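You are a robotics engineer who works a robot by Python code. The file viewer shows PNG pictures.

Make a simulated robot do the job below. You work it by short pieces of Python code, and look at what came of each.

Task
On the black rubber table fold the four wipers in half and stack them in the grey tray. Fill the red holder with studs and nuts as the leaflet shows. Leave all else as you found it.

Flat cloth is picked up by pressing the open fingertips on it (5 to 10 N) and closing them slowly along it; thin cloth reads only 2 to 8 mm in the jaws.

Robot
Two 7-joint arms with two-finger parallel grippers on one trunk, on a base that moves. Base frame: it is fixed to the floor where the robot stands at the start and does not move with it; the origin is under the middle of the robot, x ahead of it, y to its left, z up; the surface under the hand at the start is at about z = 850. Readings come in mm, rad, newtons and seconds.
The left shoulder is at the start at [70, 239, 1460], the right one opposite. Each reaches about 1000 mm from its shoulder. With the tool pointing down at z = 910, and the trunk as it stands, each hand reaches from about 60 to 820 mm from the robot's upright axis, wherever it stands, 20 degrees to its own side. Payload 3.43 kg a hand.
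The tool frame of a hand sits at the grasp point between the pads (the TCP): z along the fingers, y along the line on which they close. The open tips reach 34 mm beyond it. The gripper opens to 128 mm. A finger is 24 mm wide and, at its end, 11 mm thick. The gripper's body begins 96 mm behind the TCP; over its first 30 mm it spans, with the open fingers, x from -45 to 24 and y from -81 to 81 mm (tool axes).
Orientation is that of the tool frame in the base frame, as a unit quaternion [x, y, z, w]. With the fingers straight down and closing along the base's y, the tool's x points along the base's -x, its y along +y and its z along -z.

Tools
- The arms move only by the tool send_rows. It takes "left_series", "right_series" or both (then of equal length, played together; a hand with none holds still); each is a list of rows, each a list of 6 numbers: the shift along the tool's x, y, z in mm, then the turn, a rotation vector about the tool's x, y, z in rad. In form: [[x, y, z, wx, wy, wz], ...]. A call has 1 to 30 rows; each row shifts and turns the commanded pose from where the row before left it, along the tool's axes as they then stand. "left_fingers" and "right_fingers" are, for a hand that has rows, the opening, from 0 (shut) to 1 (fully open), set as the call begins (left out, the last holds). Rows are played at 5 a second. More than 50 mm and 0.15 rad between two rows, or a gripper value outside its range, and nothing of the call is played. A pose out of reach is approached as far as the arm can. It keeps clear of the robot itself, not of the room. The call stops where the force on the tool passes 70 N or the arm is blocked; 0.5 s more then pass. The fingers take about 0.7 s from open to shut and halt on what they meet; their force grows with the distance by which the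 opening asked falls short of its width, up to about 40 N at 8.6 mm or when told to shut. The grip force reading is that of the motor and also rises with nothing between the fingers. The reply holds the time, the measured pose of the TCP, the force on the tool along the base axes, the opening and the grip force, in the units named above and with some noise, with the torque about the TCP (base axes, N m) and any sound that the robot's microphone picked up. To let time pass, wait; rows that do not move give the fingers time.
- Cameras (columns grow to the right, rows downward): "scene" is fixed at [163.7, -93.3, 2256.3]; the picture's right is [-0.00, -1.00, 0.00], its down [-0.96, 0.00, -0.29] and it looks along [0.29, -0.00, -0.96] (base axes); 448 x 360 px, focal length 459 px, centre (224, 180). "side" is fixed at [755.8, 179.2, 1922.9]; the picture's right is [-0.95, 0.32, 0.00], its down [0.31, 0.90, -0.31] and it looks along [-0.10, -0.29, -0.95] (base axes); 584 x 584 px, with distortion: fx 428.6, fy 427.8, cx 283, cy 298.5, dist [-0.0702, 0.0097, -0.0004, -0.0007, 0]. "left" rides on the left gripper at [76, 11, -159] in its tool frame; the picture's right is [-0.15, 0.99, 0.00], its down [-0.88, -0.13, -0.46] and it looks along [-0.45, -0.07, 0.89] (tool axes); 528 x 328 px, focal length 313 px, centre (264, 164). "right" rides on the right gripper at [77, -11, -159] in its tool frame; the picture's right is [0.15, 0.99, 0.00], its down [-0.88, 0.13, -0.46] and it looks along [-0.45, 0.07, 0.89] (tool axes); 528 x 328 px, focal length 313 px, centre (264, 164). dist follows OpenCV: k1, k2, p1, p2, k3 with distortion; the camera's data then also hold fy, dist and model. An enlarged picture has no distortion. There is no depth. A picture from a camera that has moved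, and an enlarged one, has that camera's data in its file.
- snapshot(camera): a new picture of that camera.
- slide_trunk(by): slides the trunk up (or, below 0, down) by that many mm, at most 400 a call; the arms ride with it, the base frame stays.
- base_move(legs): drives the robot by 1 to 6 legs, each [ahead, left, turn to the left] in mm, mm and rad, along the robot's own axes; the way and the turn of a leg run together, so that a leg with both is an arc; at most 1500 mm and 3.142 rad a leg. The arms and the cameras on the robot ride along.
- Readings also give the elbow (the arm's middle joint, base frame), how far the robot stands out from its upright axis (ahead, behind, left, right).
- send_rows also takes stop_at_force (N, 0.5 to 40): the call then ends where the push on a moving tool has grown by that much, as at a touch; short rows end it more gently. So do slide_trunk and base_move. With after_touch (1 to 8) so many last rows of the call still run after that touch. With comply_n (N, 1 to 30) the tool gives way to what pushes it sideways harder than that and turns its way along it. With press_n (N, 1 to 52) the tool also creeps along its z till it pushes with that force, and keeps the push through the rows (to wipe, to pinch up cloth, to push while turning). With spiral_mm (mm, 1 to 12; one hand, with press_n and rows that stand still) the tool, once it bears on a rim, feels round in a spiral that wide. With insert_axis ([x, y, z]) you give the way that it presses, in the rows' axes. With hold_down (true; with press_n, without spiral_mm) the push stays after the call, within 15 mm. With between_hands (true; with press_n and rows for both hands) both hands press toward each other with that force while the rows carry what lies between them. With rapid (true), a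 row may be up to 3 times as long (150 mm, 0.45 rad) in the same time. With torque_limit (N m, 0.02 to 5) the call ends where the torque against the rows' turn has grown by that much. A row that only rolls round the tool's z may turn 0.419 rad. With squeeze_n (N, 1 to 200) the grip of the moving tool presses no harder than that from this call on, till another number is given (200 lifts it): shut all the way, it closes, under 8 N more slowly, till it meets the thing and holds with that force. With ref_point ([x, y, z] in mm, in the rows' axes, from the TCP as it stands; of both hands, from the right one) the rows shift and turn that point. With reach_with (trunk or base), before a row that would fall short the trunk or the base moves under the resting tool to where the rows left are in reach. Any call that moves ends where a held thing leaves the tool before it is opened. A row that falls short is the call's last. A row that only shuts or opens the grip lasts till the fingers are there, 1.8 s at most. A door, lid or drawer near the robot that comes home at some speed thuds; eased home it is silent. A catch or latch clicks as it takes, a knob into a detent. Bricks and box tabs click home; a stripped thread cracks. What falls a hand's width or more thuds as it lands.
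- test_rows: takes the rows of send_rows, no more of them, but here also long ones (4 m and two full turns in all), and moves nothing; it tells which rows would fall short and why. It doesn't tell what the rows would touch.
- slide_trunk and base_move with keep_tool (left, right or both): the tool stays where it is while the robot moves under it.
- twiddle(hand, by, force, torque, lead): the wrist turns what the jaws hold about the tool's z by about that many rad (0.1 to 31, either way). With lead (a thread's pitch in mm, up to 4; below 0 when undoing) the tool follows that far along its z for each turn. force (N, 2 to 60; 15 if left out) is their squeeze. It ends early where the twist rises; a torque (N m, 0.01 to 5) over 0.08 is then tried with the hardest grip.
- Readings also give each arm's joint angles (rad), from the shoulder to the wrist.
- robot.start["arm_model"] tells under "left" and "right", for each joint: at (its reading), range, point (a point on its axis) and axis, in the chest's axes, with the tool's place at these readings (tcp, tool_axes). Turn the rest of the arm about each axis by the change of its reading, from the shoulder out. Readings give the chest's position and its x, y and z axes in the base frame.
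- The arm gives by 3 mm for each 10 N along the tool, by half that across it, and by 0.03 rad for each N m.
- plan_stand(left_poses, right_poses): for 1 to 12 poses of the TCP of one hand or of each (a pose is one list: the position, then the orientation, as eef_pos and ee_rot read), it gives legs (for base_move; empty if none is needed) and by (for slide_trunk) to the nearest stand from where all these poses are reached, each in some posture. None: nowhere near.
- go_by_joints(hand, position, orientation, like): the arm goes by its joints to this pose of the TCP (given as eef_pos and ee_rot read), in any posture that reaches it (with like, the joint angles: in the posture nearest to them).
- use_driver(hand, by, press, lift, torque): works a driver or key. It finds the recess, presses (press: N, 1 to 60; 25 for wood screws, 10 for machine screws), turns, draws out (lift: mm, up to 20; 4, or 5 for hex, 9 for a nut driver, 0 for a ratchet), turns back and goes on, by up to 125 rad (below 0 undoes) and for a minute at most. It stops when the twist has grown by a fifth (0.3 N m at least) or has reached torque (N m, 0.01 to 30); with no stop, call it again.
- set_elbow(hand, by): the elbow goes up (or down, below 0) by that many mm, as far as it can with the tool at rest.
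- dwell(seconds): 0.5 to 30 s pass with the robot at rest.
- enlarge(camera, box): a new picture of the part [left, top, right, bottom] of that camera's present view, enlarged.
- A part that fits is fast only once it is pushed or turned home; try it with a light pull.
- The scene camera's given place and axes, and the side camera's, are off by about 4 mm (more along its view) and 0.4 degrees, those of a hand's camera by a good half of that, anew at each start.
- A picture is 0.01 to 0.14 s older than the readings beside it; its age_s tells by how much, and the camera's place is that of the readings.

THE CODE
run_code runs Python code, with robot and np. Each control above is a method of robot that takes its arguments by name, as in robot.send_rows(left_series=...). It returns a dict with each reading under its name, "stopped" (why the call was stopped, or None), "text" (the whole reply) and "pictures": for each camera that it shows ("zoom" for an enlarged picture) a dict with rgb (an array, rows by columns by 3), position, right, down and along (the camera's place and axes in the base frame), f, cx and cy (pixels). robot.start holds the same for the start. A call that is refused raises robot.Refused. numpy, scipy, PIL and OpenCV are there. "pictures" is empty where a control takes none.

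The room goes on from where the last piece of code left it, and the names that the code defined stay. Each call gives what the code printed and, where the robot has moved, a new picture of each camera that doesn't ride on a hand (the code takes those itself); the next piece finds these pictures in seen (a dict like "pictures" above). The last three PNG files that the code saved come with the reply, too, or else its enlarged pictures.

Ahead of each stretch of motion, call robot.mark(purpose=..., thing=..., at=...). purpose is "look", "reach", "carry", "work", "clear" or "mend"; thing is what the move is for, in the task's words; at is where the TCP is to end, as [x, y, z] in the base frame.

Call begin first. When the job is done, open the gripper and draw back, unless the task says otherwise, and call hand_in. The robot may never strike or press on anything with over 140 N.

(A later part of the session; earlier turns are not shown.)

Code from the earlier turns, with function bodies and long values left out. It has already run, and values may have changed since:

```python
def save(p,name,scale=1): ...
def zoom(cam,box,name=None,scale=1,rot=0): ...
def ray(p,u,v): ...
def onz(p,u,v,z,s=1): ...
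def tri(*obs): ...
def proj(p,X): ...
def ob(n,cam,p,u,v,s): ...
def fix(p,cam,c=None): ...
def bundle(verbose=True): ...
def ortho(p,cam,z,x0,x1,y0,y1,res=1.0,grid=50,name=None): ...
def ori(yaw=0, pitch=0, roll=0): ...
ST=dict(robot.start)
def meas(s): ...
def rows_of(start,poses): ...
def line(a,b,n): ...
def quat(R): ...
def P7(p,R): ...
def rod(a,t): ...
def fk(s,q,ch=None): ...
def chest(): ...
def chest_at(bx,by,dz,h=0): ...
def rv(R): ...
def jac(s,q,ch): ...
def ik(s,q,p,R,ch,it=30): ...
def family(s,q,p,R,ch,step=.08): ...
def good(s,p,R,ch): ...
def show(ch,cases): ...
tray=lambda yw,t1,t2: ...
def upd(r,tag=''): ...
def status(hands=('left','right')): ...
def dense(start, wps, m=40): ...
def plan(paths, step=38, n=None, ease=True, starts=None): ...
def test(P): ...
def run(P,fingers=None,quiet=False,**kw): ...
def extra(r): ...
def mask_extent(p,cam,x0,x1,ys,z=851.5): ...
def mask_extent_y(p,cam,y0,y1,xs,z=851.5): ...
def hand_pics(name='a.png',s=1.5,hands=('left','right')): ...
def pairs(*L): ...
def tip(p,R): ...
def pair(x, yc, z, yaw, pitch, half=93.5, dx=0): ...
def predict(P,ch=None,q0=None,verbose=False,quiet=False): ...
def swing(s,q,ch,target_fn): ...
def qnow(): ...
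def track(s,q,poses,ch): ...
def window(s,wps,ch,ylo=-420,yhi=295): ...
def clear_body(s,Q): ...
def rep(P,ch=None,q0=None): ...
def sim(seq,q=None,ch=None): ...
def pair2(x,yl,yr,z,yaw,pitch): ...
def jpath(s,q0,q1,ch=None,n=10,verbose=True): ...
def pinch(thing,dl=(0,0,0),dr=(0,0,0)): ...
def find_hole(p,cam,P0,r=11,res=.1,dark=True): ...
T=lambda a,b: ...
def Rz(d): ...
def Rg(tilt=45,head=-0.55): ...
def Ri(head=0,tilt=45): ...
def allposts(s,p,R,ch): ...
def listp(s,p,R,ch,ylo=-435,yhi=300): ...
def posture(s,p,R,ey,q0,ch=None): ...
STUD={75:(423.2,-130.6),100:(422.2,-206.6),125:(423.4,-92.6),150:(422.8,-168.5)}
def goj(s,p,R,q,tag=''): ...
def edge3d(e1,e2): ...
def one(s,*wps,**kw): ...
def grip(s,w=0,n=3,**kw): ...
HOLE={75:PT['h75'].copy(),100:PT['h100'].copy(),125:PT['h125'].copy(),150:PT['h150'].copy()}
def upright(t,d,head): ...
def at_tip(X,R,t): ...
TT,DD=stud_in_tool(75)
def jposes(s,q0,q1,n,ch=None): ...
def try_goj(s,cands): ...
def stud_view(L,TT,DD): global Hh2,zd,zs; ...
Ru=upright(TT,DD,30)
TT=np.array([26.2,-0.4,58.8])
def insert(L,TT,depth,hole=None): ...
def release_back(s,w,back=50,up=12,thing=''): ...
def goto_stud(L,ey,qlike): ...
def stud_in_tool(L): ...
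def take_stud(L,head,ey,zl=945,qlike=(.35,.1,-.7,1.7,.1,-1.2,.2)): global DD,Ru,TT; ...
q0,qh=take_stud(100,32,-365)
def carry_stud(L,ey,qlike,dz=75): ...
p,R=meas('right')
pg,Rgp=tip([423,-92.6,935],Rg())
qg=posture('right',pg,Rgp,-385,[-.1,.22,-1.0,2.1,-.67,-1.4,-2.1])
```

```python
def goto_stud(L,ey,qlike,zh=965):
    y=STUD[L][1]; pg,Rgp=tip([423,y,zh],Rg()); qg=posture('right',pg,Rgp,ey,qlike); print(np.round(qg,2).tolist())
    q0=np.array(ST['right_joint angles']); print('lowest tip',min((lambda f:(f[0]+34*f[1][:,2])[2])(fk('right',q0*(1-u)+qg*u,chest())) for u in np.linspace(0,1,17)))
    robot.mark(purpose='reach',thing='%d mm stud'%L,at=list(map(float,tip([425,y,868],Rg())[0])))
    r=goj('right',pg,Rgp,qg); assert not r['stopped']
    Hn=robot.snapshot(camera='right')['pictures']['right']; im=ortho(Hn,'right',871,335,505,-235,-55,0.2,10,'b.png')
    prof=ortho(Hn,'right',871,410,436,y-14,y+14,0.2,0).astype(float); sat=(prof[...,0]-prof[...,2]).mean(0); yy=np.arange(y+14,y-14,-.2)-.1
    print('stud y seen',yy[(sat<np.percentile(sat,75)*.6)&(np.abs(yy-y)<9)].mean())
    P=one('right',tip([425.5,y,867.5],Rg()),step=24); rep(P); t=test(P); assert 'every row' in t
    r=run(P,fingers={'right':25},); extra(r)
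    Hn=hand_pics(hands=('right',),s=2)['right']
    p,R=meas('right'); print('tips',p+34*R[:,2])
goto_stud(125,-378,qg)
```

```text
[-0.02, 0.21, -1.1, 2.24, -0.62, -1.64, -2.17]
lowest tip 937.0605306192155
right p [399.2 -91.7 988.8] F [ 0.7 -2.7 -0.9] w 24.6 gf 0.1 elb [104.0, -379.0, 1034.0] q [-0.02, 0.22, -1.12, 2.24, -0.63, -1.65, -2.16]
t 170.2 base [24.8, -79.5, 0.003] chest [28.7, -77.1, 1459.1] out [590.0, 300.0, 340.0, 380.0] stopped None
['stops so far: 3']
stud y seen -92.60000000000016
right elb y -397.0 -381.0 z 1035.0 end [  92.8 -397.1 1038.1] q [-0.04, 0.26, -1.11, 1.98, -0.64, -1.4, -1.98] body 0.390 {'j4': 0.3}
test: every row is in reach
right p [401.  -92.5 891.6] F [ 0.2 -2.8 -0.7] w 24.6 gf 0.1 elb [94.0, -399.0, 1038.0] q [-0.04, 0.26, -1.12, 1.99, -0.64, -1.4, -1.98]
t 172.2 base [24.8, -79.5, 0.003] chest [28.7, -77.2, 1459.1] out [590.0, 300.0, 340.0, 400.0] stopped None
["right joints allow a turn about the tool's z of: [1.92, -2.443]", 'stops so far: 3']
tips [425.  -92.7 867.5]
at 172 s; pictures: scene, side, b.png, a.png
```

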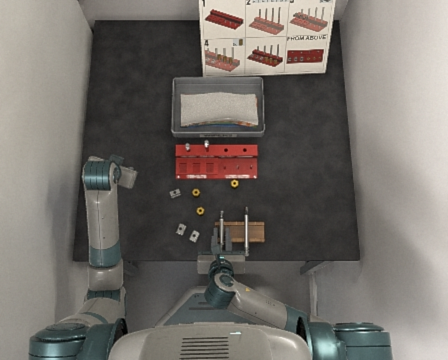

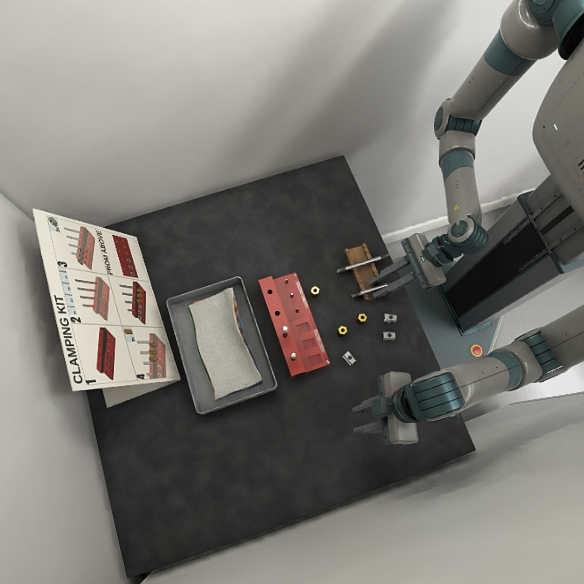

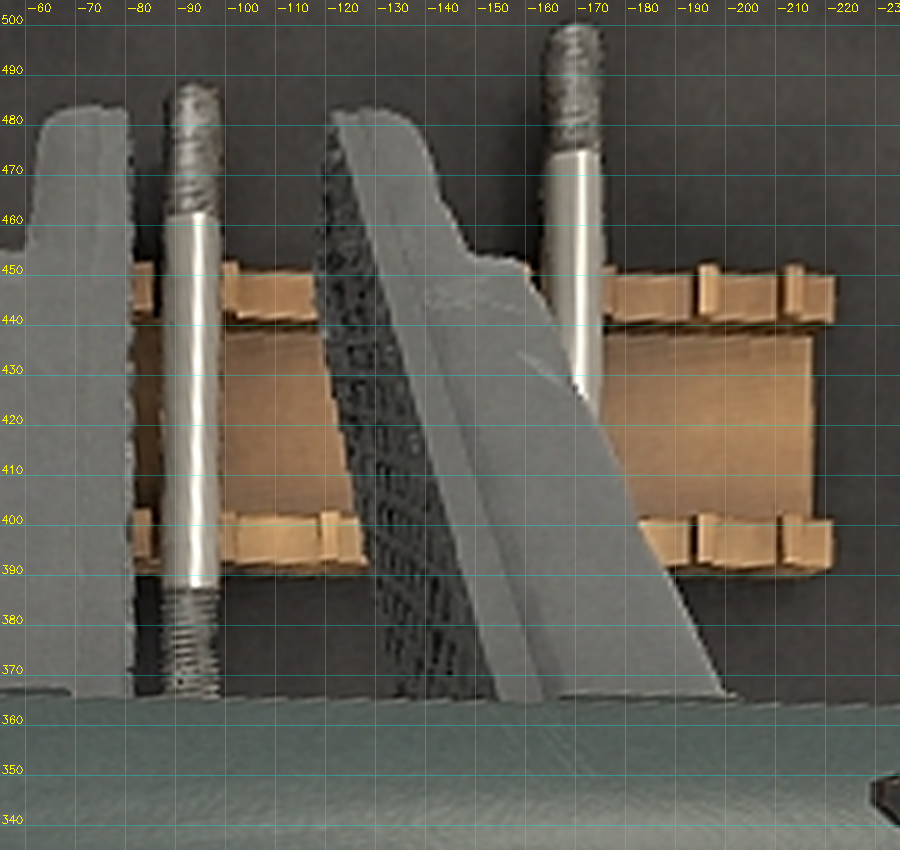

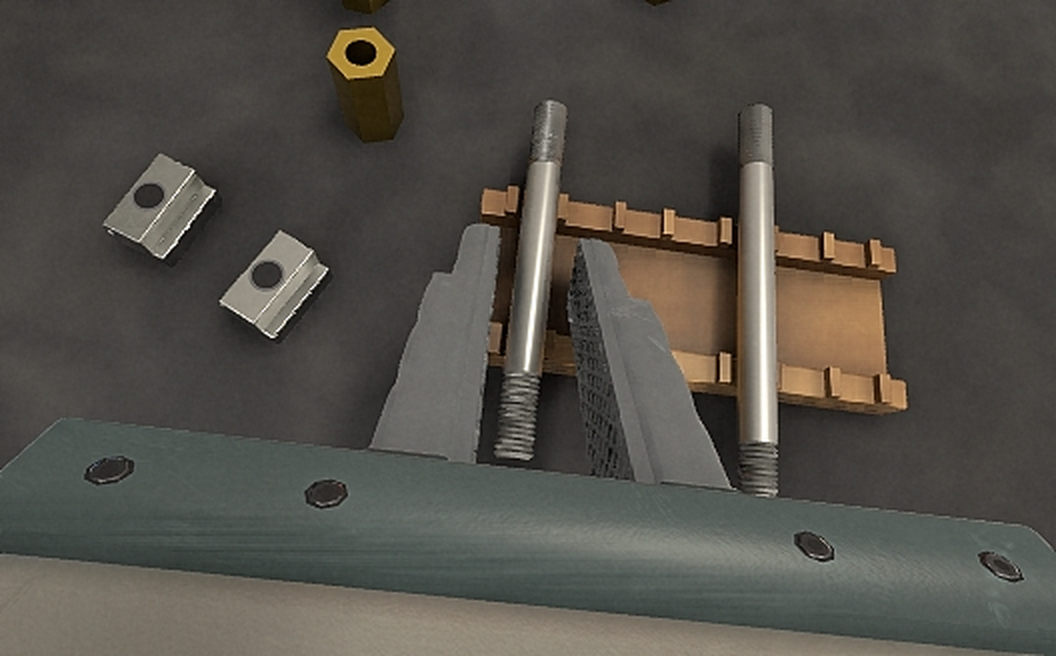

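```python
q0,qh=take_stud(125,34,-370,zl=965,qlike=(.3,.15,-.5,1.8,.25,-1.2,0))
```

```text
right p [400.8 -92.2 891.6] F [ 0.1 -2.9 -0.5] w 10.6 gf 39.7 elb [94.0, -399.0, 1038.0] q [-0.04, 0.26, -1.12, 1.99, -0.64, -1.41, -1.98]
t 173.1 base [24.8, -79.5, 0.003] chest [28.8, -77.2, 1459.1] out [590.0, 300.0, 340.0, 400.0] stopped None
["right joints allow a turn about the tool's z of: [1.92, -2.443]", 'stops so far: 3']
[45.2 -0.4 74.8] [0.7099, 0.0, 0.7043]
right elb y -397.0 -380.0 z 1035.0 end [ 113.1 -379.8 1035.5] q [0.01, 0.22, -1.1, 2.23, -0.59, -1.64, -2.16] body 0.388 {'j4': 0.29}
right p [408.5 -93.1 989.5] F [ 0.3 -2.7 -1.9] w 10.6 gf 39.8 elb [113.0, -380.0, 1035.0] q [0.0, 0.22, -1.11, 2.23, -0.61, -1.65, -2.16]
t 175.1 base [24.8, -79.5, 0.003] chest [28.9, -77.1, 1459.1] out [590.0, 300.0, 340.0, 390.0] stopped None
["right joints allow a turn about the tool's z of: [1.571, -2.618]", 'stops so far: 3']
[0.29, 0.16, -0.44, 1.89, 0.35, -1.29, -0.05]
   [490. -93. 971.] [365. -91. 970.] [ 111. -379. 1035.]
   [ 520. -105.  958.] [398. -80. 964.] [ 129. -377. 1036.]
   [ 547. -118.  945.] [433. -70. 965.] [ 147. -376. 1038.]
   [ 572. -128.  933.] [471. -64. 972.] [ 164. -375. 1040.]
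   [ 593. -135.  923.] [512. -63. 985.] [ 181. -374. 1043.]
   [ 613. -137.  918.] [ 553.  -67. 1002.] [ 198. -373. 1047.]
   [ 632. -133.  919.] [ 595.  -77. 1024.] [ 215. -372. 1051.]
   [ 652. -125.  928.] [ 636.  -93. 1047.] [ 231. -372. 1057.]
   [ 674. -114.  946.] [ 674. -114. 1071.] [ 247. -371. 1062.]
at 175 s; pictures: scene, side
```

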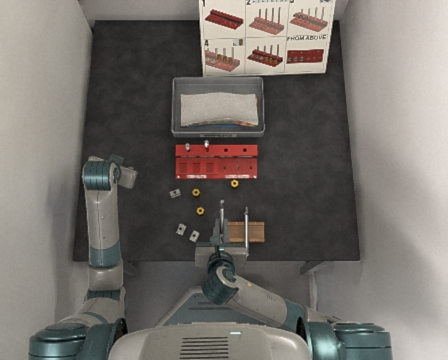

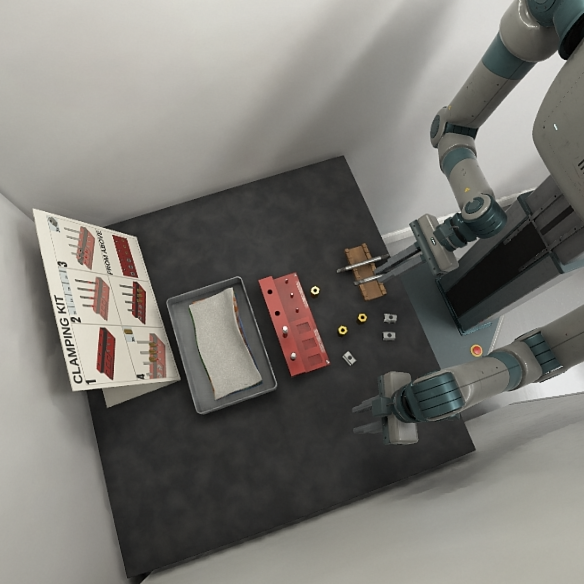

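```python
carry_stud(125,-370,qh,dz=80)
```

```text
refused [ 656.3 -125.9 1051.4] it found no way there; nothing moved
refused [ 633.1 -120.3 1032.4] it found no way there; nothing moved
right p [ 609.3 -115.6 1016.2] F [ 0.5 -2.5 -0.5] w 10.6 gf 40.5 elb [231.0, -376.0, 1055.0] q [0.26, 0.18, -0.58, 2.0, 0.16, -1.41, -0.44]
t 178.2 base [24.8, -79.5, 0.003] chest [30.0, -77.3, 1458.3] out [620.0, 300.0, 340.0, 370.0] stopped None
['stops so far: 3']
went [ 609.2 -115.5 1016.4]
right elb y -373.0 -325.0 z 1048.0 end [ 220.5 -325.5 1048.1] q [0.22, 0.05, -0.33, 1.76, 0.3, -1.18, -0.23] body 0.219 {}
test: every row is in reach
right p [ 664.2 -119.3  976.7] F [ 0.9 -2.5 -0.1] w 10.6 gf 39.8 elb [219.0, -327.0, 1047.0] q [0.22, 0.05, -0.34, 1.78, 0.29, -1.19, -0.21]
t 180.8 base [24.8, -79.5, 0.003] chest [30.1, -77.2, 1458.3] out [670.0, 300.0, 340.0, 310.0] stopped None
["right joints allow a turn about the tool's z of: [0.524, -5.236]", 'stops so far: 3']
tip-hole [-0.1  0.6  5.3] dir [-0.0012, 0.0028, -1.0]
at 181 s; pictures: scene, side, a.png, b.png, c.png
```

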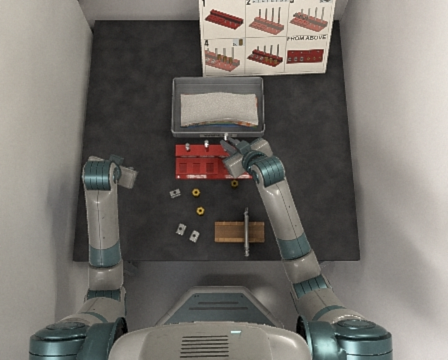

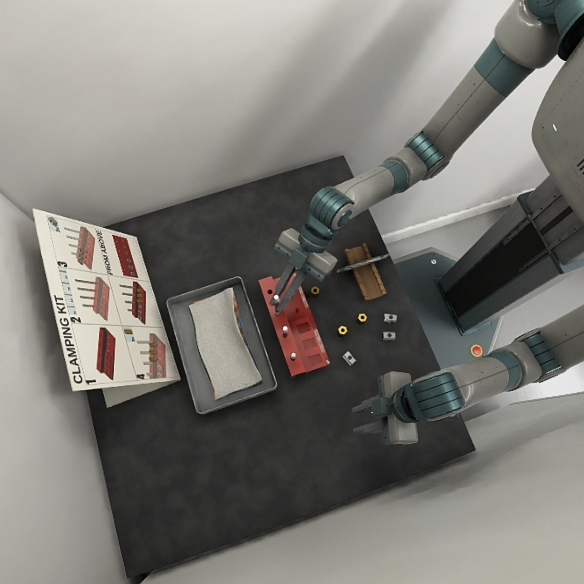

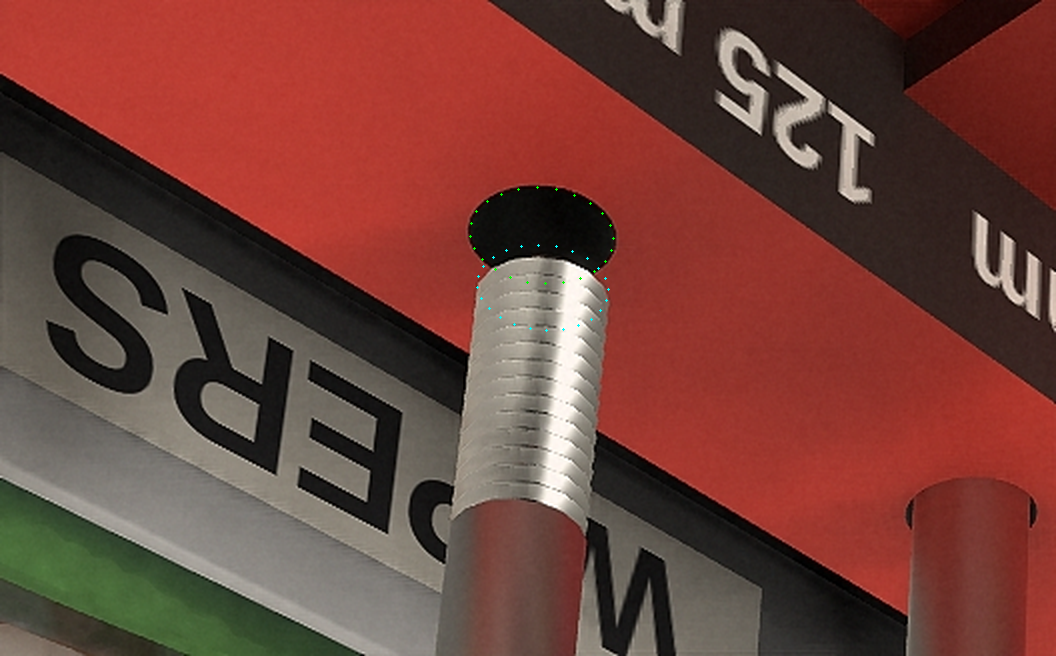

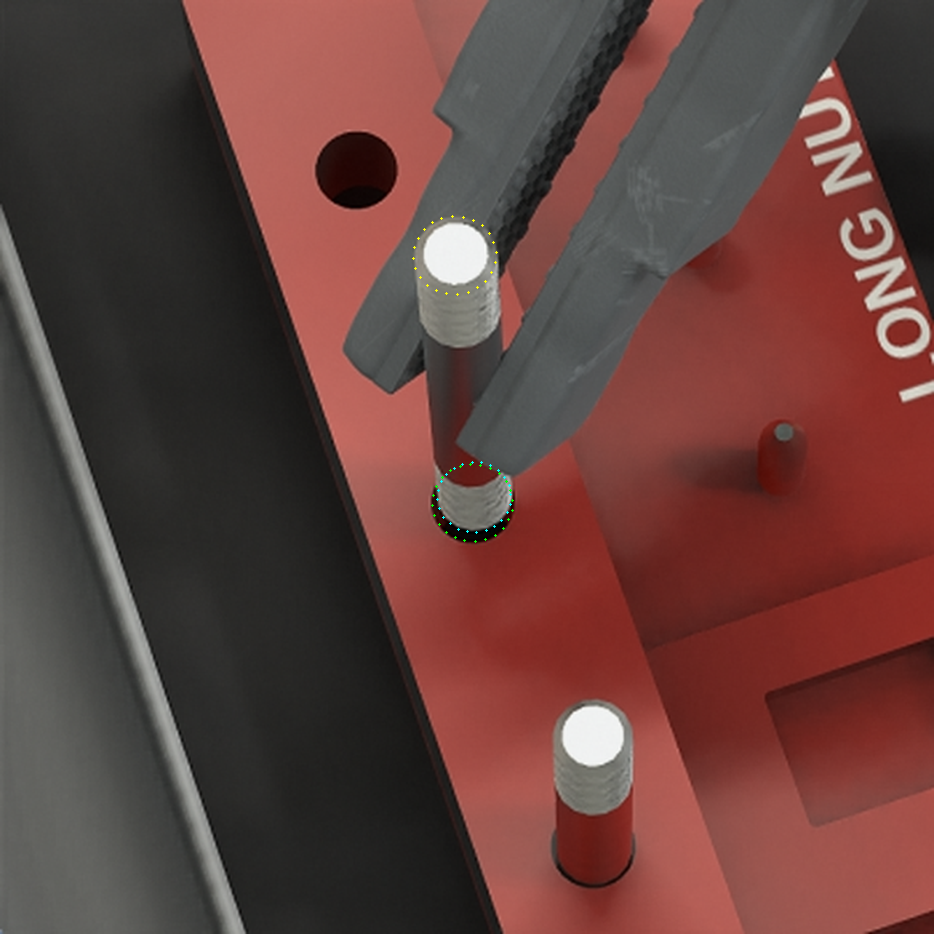

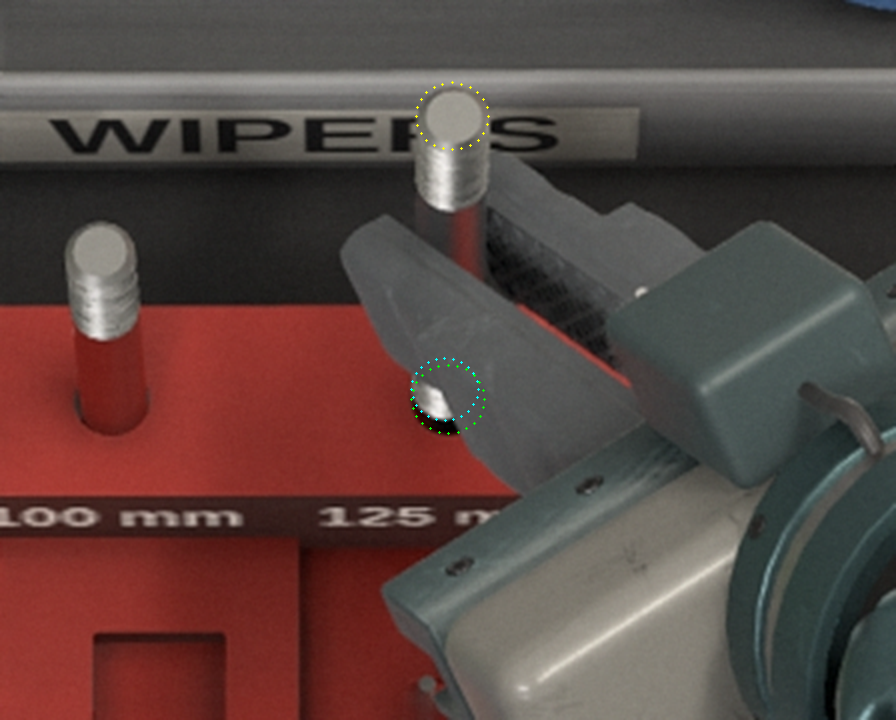

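```python
r=insert(125,TT,27,HOLE[125]+[-0.1,0,0])
p,R=meas('right'); assert (p+R@TT-HOLE[125])[2]<-24
r=release_back('right',25,back=50,up=15,thing='125 mm stud')
goto_stud(150,-385,[-.3,.2,-.7,2.2,-.58,-1.3,-2.4],zh=955)
```

```text
right p [ 664.8 -120.1  943.9] F [ 0.5 -3.  -0.3] w 10.6 gf 40.5 elb [212.0, -329.0, 1045.0] q [0.2, 0.05, -0.34, 1.7, 0.3, -1.1, -0.24]
t 183.2 base [24.8, -79.5, 0.003] chest [30.1, -77.2, 1458.3] out [680.0, 300.0, 340.0, 320.0] stopped None
["right joints allow a turn about the tool's z of: [0.524, -5.236]", 'stops so far: 3']
tip-hole [  0.4  -0.2 -27.6]
right elb y -344.0 -327.0 z 1043.0 end [ 199.1 -344.5 1043. ] q [0.17, 0.09, -0.32, 1.89, 0.32, -1.25, -0.2] body 0.224 {}
right p [ 635.4 -139.9  994.4] F [ 0.8 -2.8  0.3] w 24.6 gf 0.1 elb [197.0, -344.0, 1042.0] q [0.16, 0.09, -0.32, 1.91, 0.31, -1.25, -0.2]
t 185.2 base [24.8, -79.5, 0.003] chest [29.7, -77.4, 1458.7] out [650.0, 300.0, 340.0, 330.0] stopped None
["right joints allow a turn about the tool's z of: [0.698, -5.061]", 'stops so far: 3']
[-0.31, 0.21, -0.72, 2.33, -0.56, -1.35, -2.45]
lowest tip 931.1560758490817
right p [ 399.2 -168.2  979.1] F [ 0.3 -2.4 -0.7] w 24.6 gf 0.0 elb [-9.0, -384.0, 1048.0] q [-0.31, 0.21, -0.73, 2.33, -0.57, -1.36, -2.45]
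t 189.0 base [24.8, -79.5, 0.003] chest [28.3, -77.3, 1458.8] out [590.0, 300.0, 340.0, 390.0] stopped None
['stops so far: 3']
stud y seen -169.59999999999914
right elb y -395.0 -385.0 z 1048.0 end [ -15.3 -394.4 1051.5] q [-0.32, 0.23, -0.7, 2.08, -0.6, -1.12, -2.3] body 0.382 {'j4': 0.21}
test: every row is in reach
right p [ 401.3 -168.5  891.8] F [ 0.5 -2.6 -0.4] w 24.6 gf 0.0 elb [-17.0, -396.0, 1052.0] q [-0.33, 0.23, -0.71, 2.09, -0.6, -1.12, -2.3]
t 190.9 base [24.8, -79.5, 0.003] chest [28.3, -77.5, 1458.5] out [590.0, 300.0, 340.0, 400.0] stopped None
["right joints allow a turn about the tool's z of: [1.222, -2.443]", 'stops so far: 3']
tips [ 425.3 -168.6  867.7]
at 191 s; pictures: scene, side, b.png, a.png
```

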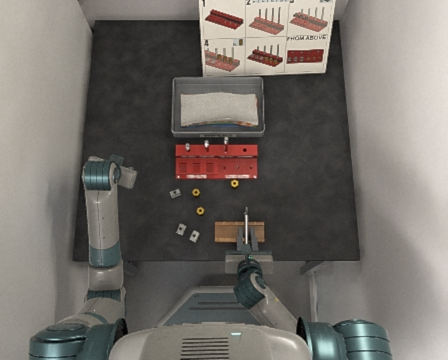

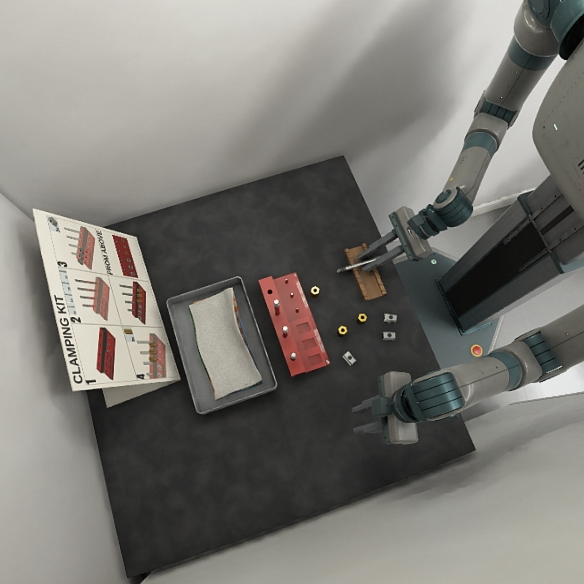

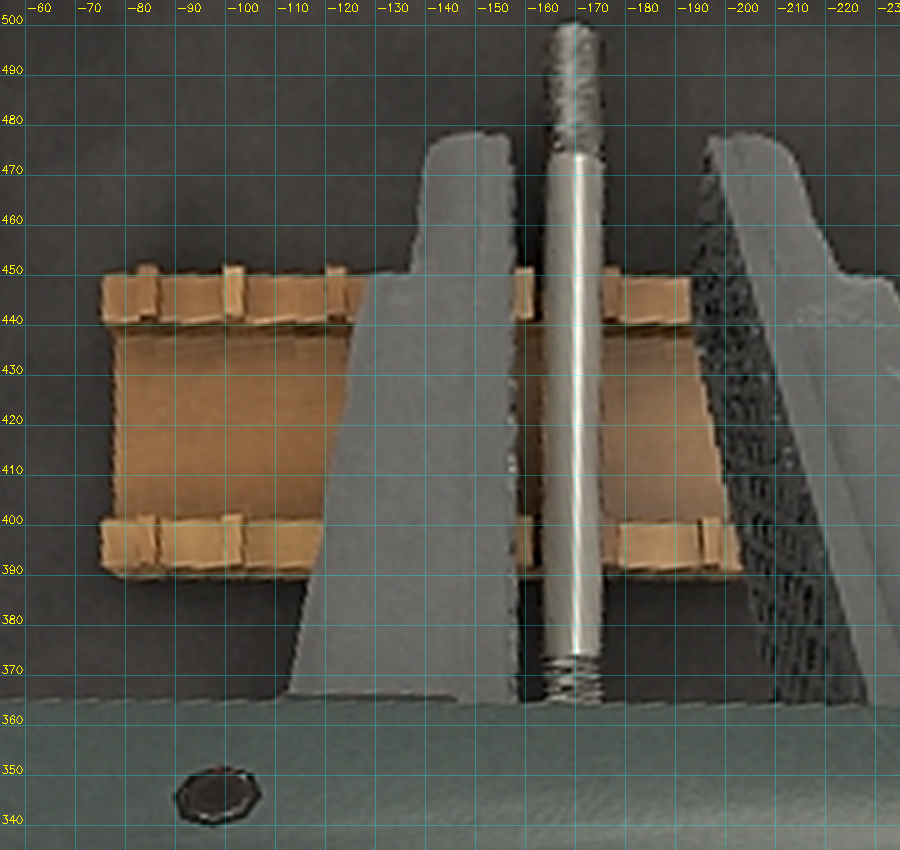

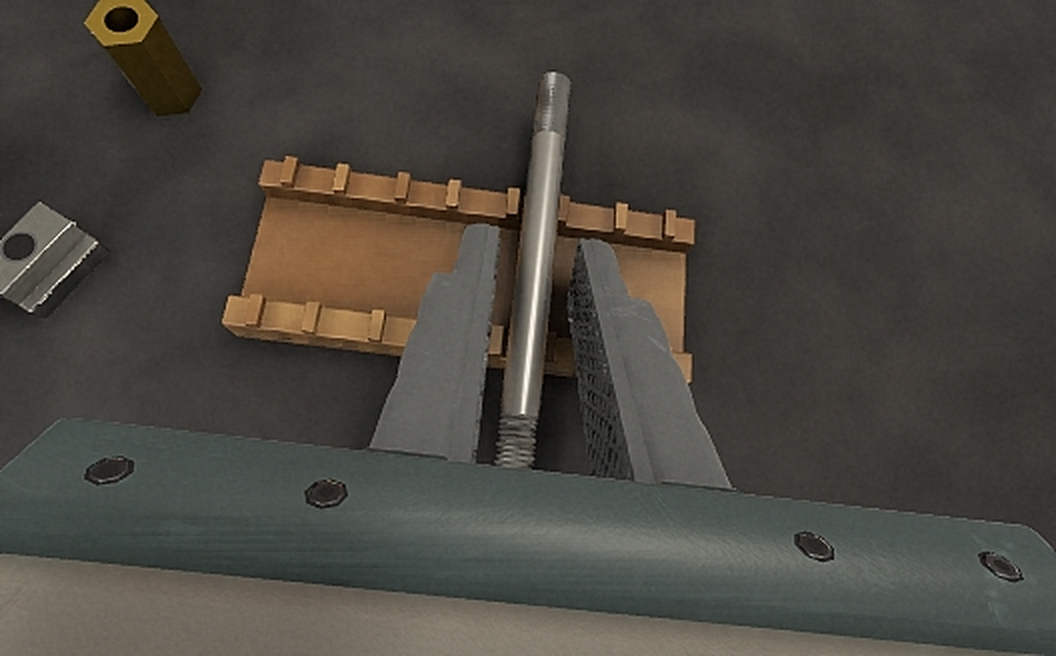

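```python
q0,qh=take_stud(150,34,-385,zl=970,qlike=(.25,.18,-.3,1.9,.4,-1.25,-.2))
```

```text
right p [ 401.1 -168.2  891.4] F [ 0.5 -2.3 -0.3] w 10.9 gf 39.8 elb [-16.0, -396.0, 1052.0] q [-0.33, 0.23, -0.71, 2.09, -0.6, -1.12, -2.3]
t 192.0 base [24.8, -79.5, 0.003] chest [28.3, -77.4, 1458.5] out [590.0, 300.0, 340.0, 390.0] stopped None
["right joints allow a turn about the tool's z of: [1.222, -2.443]", 'stops so far: 3']
[53.6 -0.4 82.9] [0.7099, 0.0, 0.7043]
right elb y -395.0 -378.0 z 1044.0 end [   4.8 -378.3 1043.6] q [-0.27, 0.2, -0.72, 2.35, -0.54, -1.41, -2.48] body 0.365 {'j4': 0.16}
right p [ 407.8 -167.7  993.9] F [ 0.2 -2.5 -2.1] w 10.9 gf 40.1 elb [1.0, -378.0, 1044.0] q [-0.28, 0.19, -0.72, 2.36, -0.55, -1.4, -2.48]
t 193.8 base [24.8, -79.5, 0.003] chest [28.5, -77.4, 1458.1] out [590.0, 300.0, 340.0, 380.0] stopped None
["right joints allow a turn about the tool's z of: [1.047, -2.443]", 'stops so far: 3']
[0.26, 0.18, -0.27, 1.94, 0.44, -1.35, -0.19]
   [ 501. -167.  976.] [ 351. -166.  974.] [  -1. -377. 1044.]
   [ 529. -182.  960.] [ 383. -151.  968.] [  29. -377. 1039.]
   [ 556. -196.  945.] [ 419. -139.  969.] [  59. -378. 1035.]
   [ 579. -207.  931.] [ 459. -130.  978.] [  88. -379. 1034.]
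   [ 600. -213.  920.] [ 502. -127.  994.] [ 118. -379. 1035.]
   [ 619. -213.  913.] [ 546. -130. 1015.] [ 147. -380. 1037.]
   [ 637. -206.  914.] [ 591. -140. 1041.] [ 177. -381. 1042.]
   [ 655. -193.  925.] [ 634. -155. 1068.] [ 205. -382. 1049.]
   [ 674. -175.  947.] [ 674. -175. 1097.] [ 233. -382. 1058.]
at 194 s; pictures: scene, side
```

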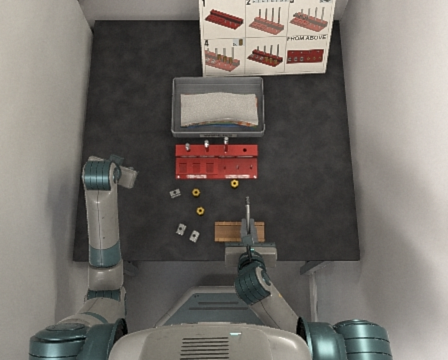

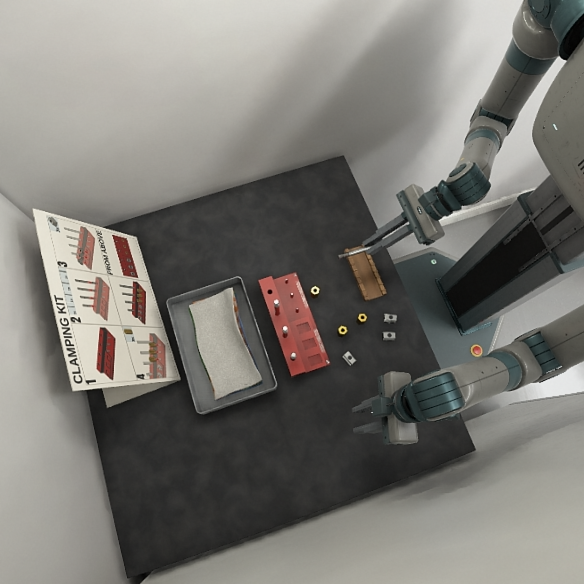

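```python
carry_stud(150,-385,qh,dz=80)
```

```text
refused [ 656.5 -185.9 1063. ] it found no way there; nothing moved
refused [ 633.5 -184.2 1041. ] it found no way there; nothing moved
right p [ 609.8 -182.1 1022.2] F [ 0.4 -2.7 -1. ] w 10.9 gf 39.8 elb [198.0, -390.0, 1048.0] q [0.17, 0.2, -0.38, 2.07, 0.24, -1.4, -0.6]
t 197.2 base [24.8, -79.5, 0.003] chest [30.0, -77.5, 1458.9] out [620.0, 300.0, 340.0, 380.0] stopped None
['stops so far: 3']
went [ 609.5 -182.3 1022.5]
right elb y -386.0 -329.0 z 1046.0 end [ 209.9 -328.5 1045.6] q [0.19, 0.04, -0.15, 1.81, 0.38, -1.26, -0.39] body 0.213 {}
test: every row is in reach
right p [ 664.6 -180.2  988.1] F [ 0.5 -2.9 -0.4] w 10.9 gf 39.5 elb [209.0, -333.0, 1045.0] q [0.19, 0.05, -0.17, 1.83, 0.38, -1.27, -0.38]
t 199.9 base [24.8, -79.5, 0.003] chest [30.1, -77.3, 1458.9] out [670.0, 300.0, 340.0, 310.0] stopped None
["right joints allow a turn about the tool's z of: [0.524, -5.061]", 'stops so far: 3']
tip-hole [ 0.1 -0.6  5. ] dir [-0.0007, -0.003, -1.0]
at 200 s; pictures: scene, side, a.png, b.png, c.png
```

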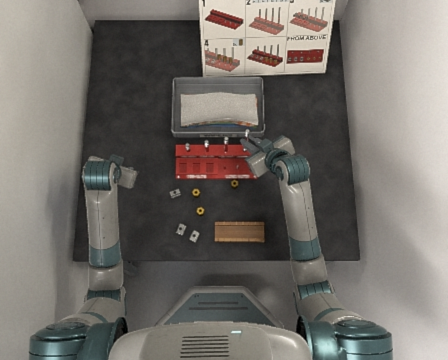

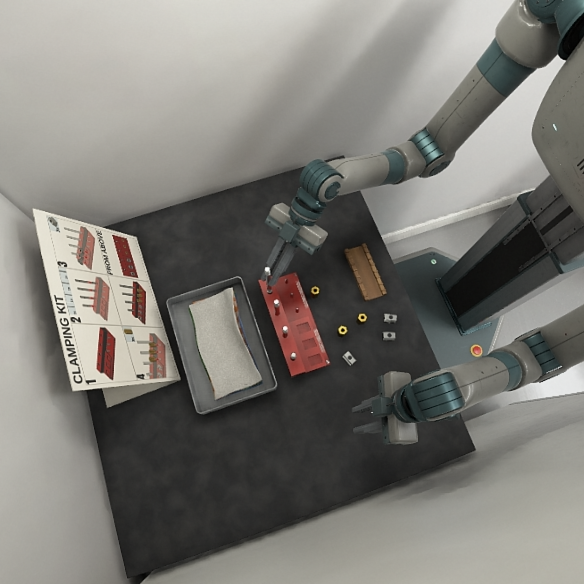

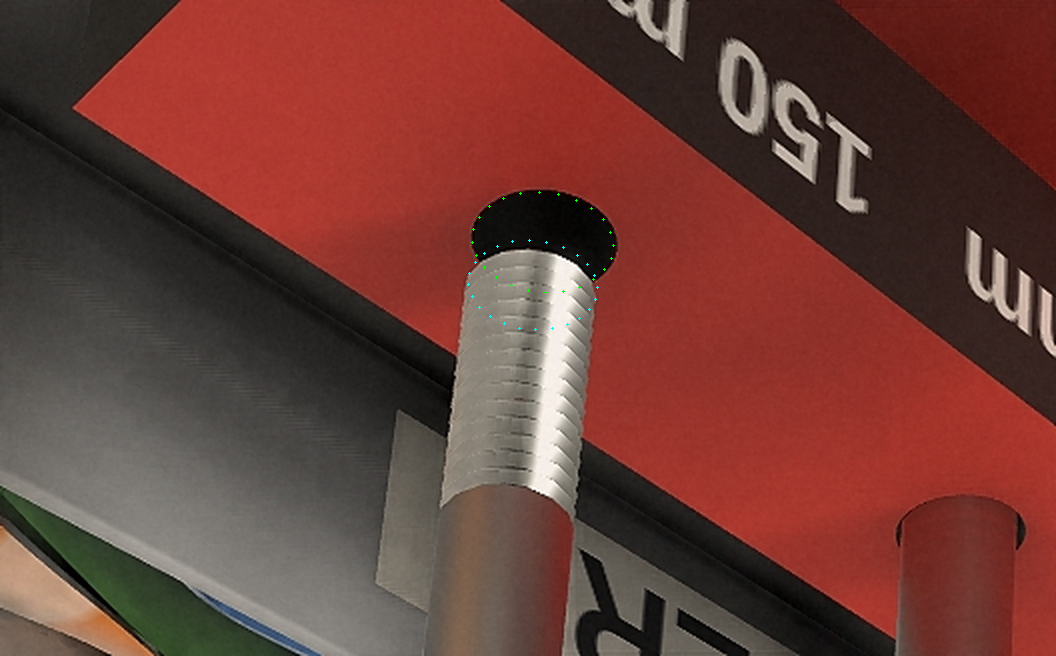

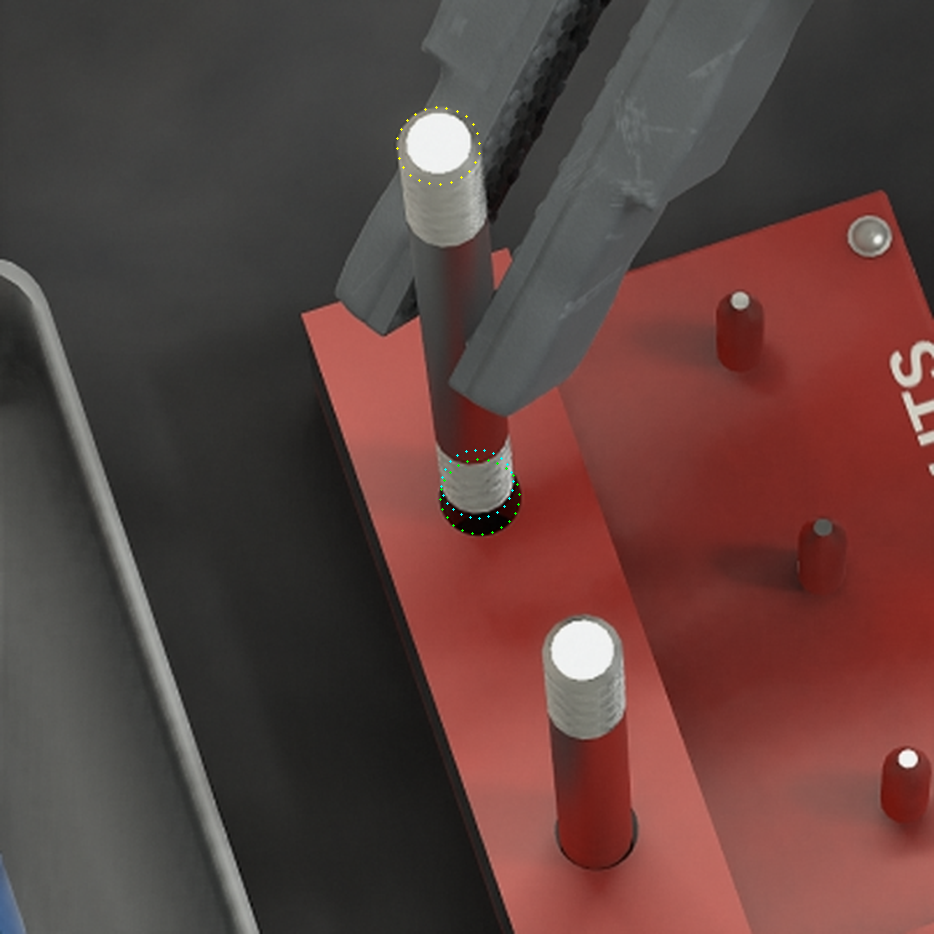

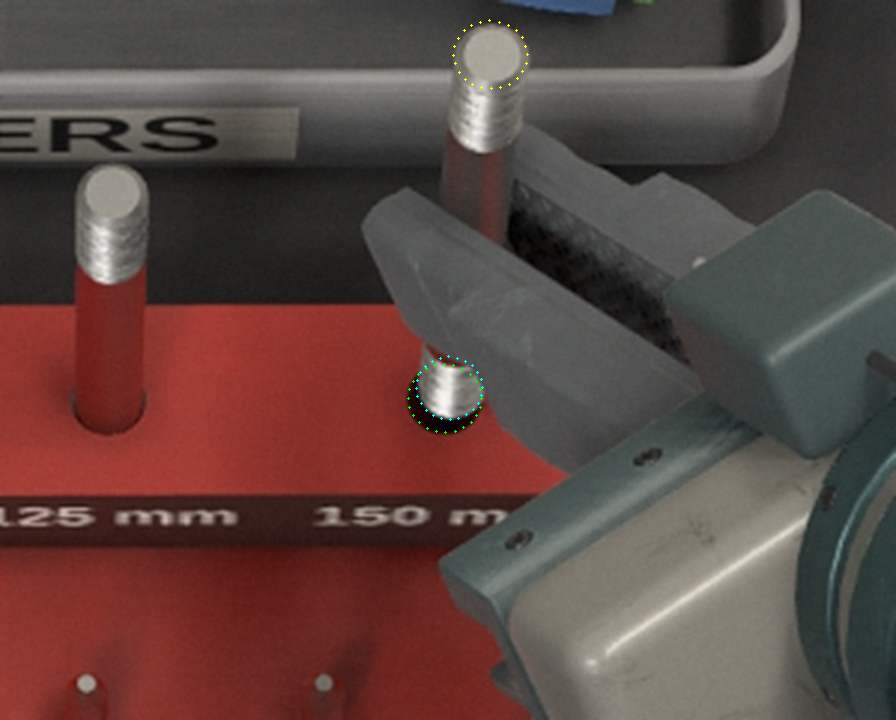

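```python
r=insert(150,TT,27,HOLE[150]+[-0.1,0.3,0])
p,R=meas('right'); assert (p+R@TT-HOLE[150])[2]<-24
r=release_back('right',28,back=55,up=0,thing='150 mm stud')
zt_d=zoom('side',[335,300,410,375],'a.png',1.7); zt_s=zoom('scene',[160,175,235,250],'b.png',2.2); zp_d=zoom('side',[272,300,347,375],'c.png',1.7); zp_s=zoom('scene',[172,145,232,190])
```

```text
right p [ 664.8 -179.2  956.4] F [ 0.5 -3.  -0.5] w 10.9 gf 39.9 elb [200.0, -329.0, 1042.0] q [0.17, 0.04, -0.16, 1.76, 0.38, -1.18, -0.42]
t 202.2 base [24.8, -79.5, 0.003] chest [30.1, -77.4, 1458.3] out [670.0, 300.0, 340.0, 310.0] stopped None
["right joints allow a turn about the tool's z of: [0.524, -5.236]", 'stops so far: 3']
tip-hole [  0.4   0.2 -26.7]
right elb y -346.0 -329.0 z 1039.0 end [ 182.4 -346.3 1039.3] q [0.13, 0.08, -0.14, 1.92, 0.41, -1.31, -0.38] body 0.214 {}
right p [ 631.9 -201.4  995.3] F [ 0.7 -2.7  0.6] w 27.7 gf 0.0 elb [181.0, -349.0, 1038.0] q [0.12, 0.09, -0.14, 1.94, 0.4, -1.31, -0.37]
t 204.2 base [24.8, -79.5, 0.003] chest [29.5, -77.6, 1458.3] out [650.0, 300.0, 340.0, 330.0] stopped None
["right joints allow a turn about the tool's z of: [0.698, -5.061]", 'stops so far: 3']
at 204 s; pictures: scene, side, a.png, b.png, c.png
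```

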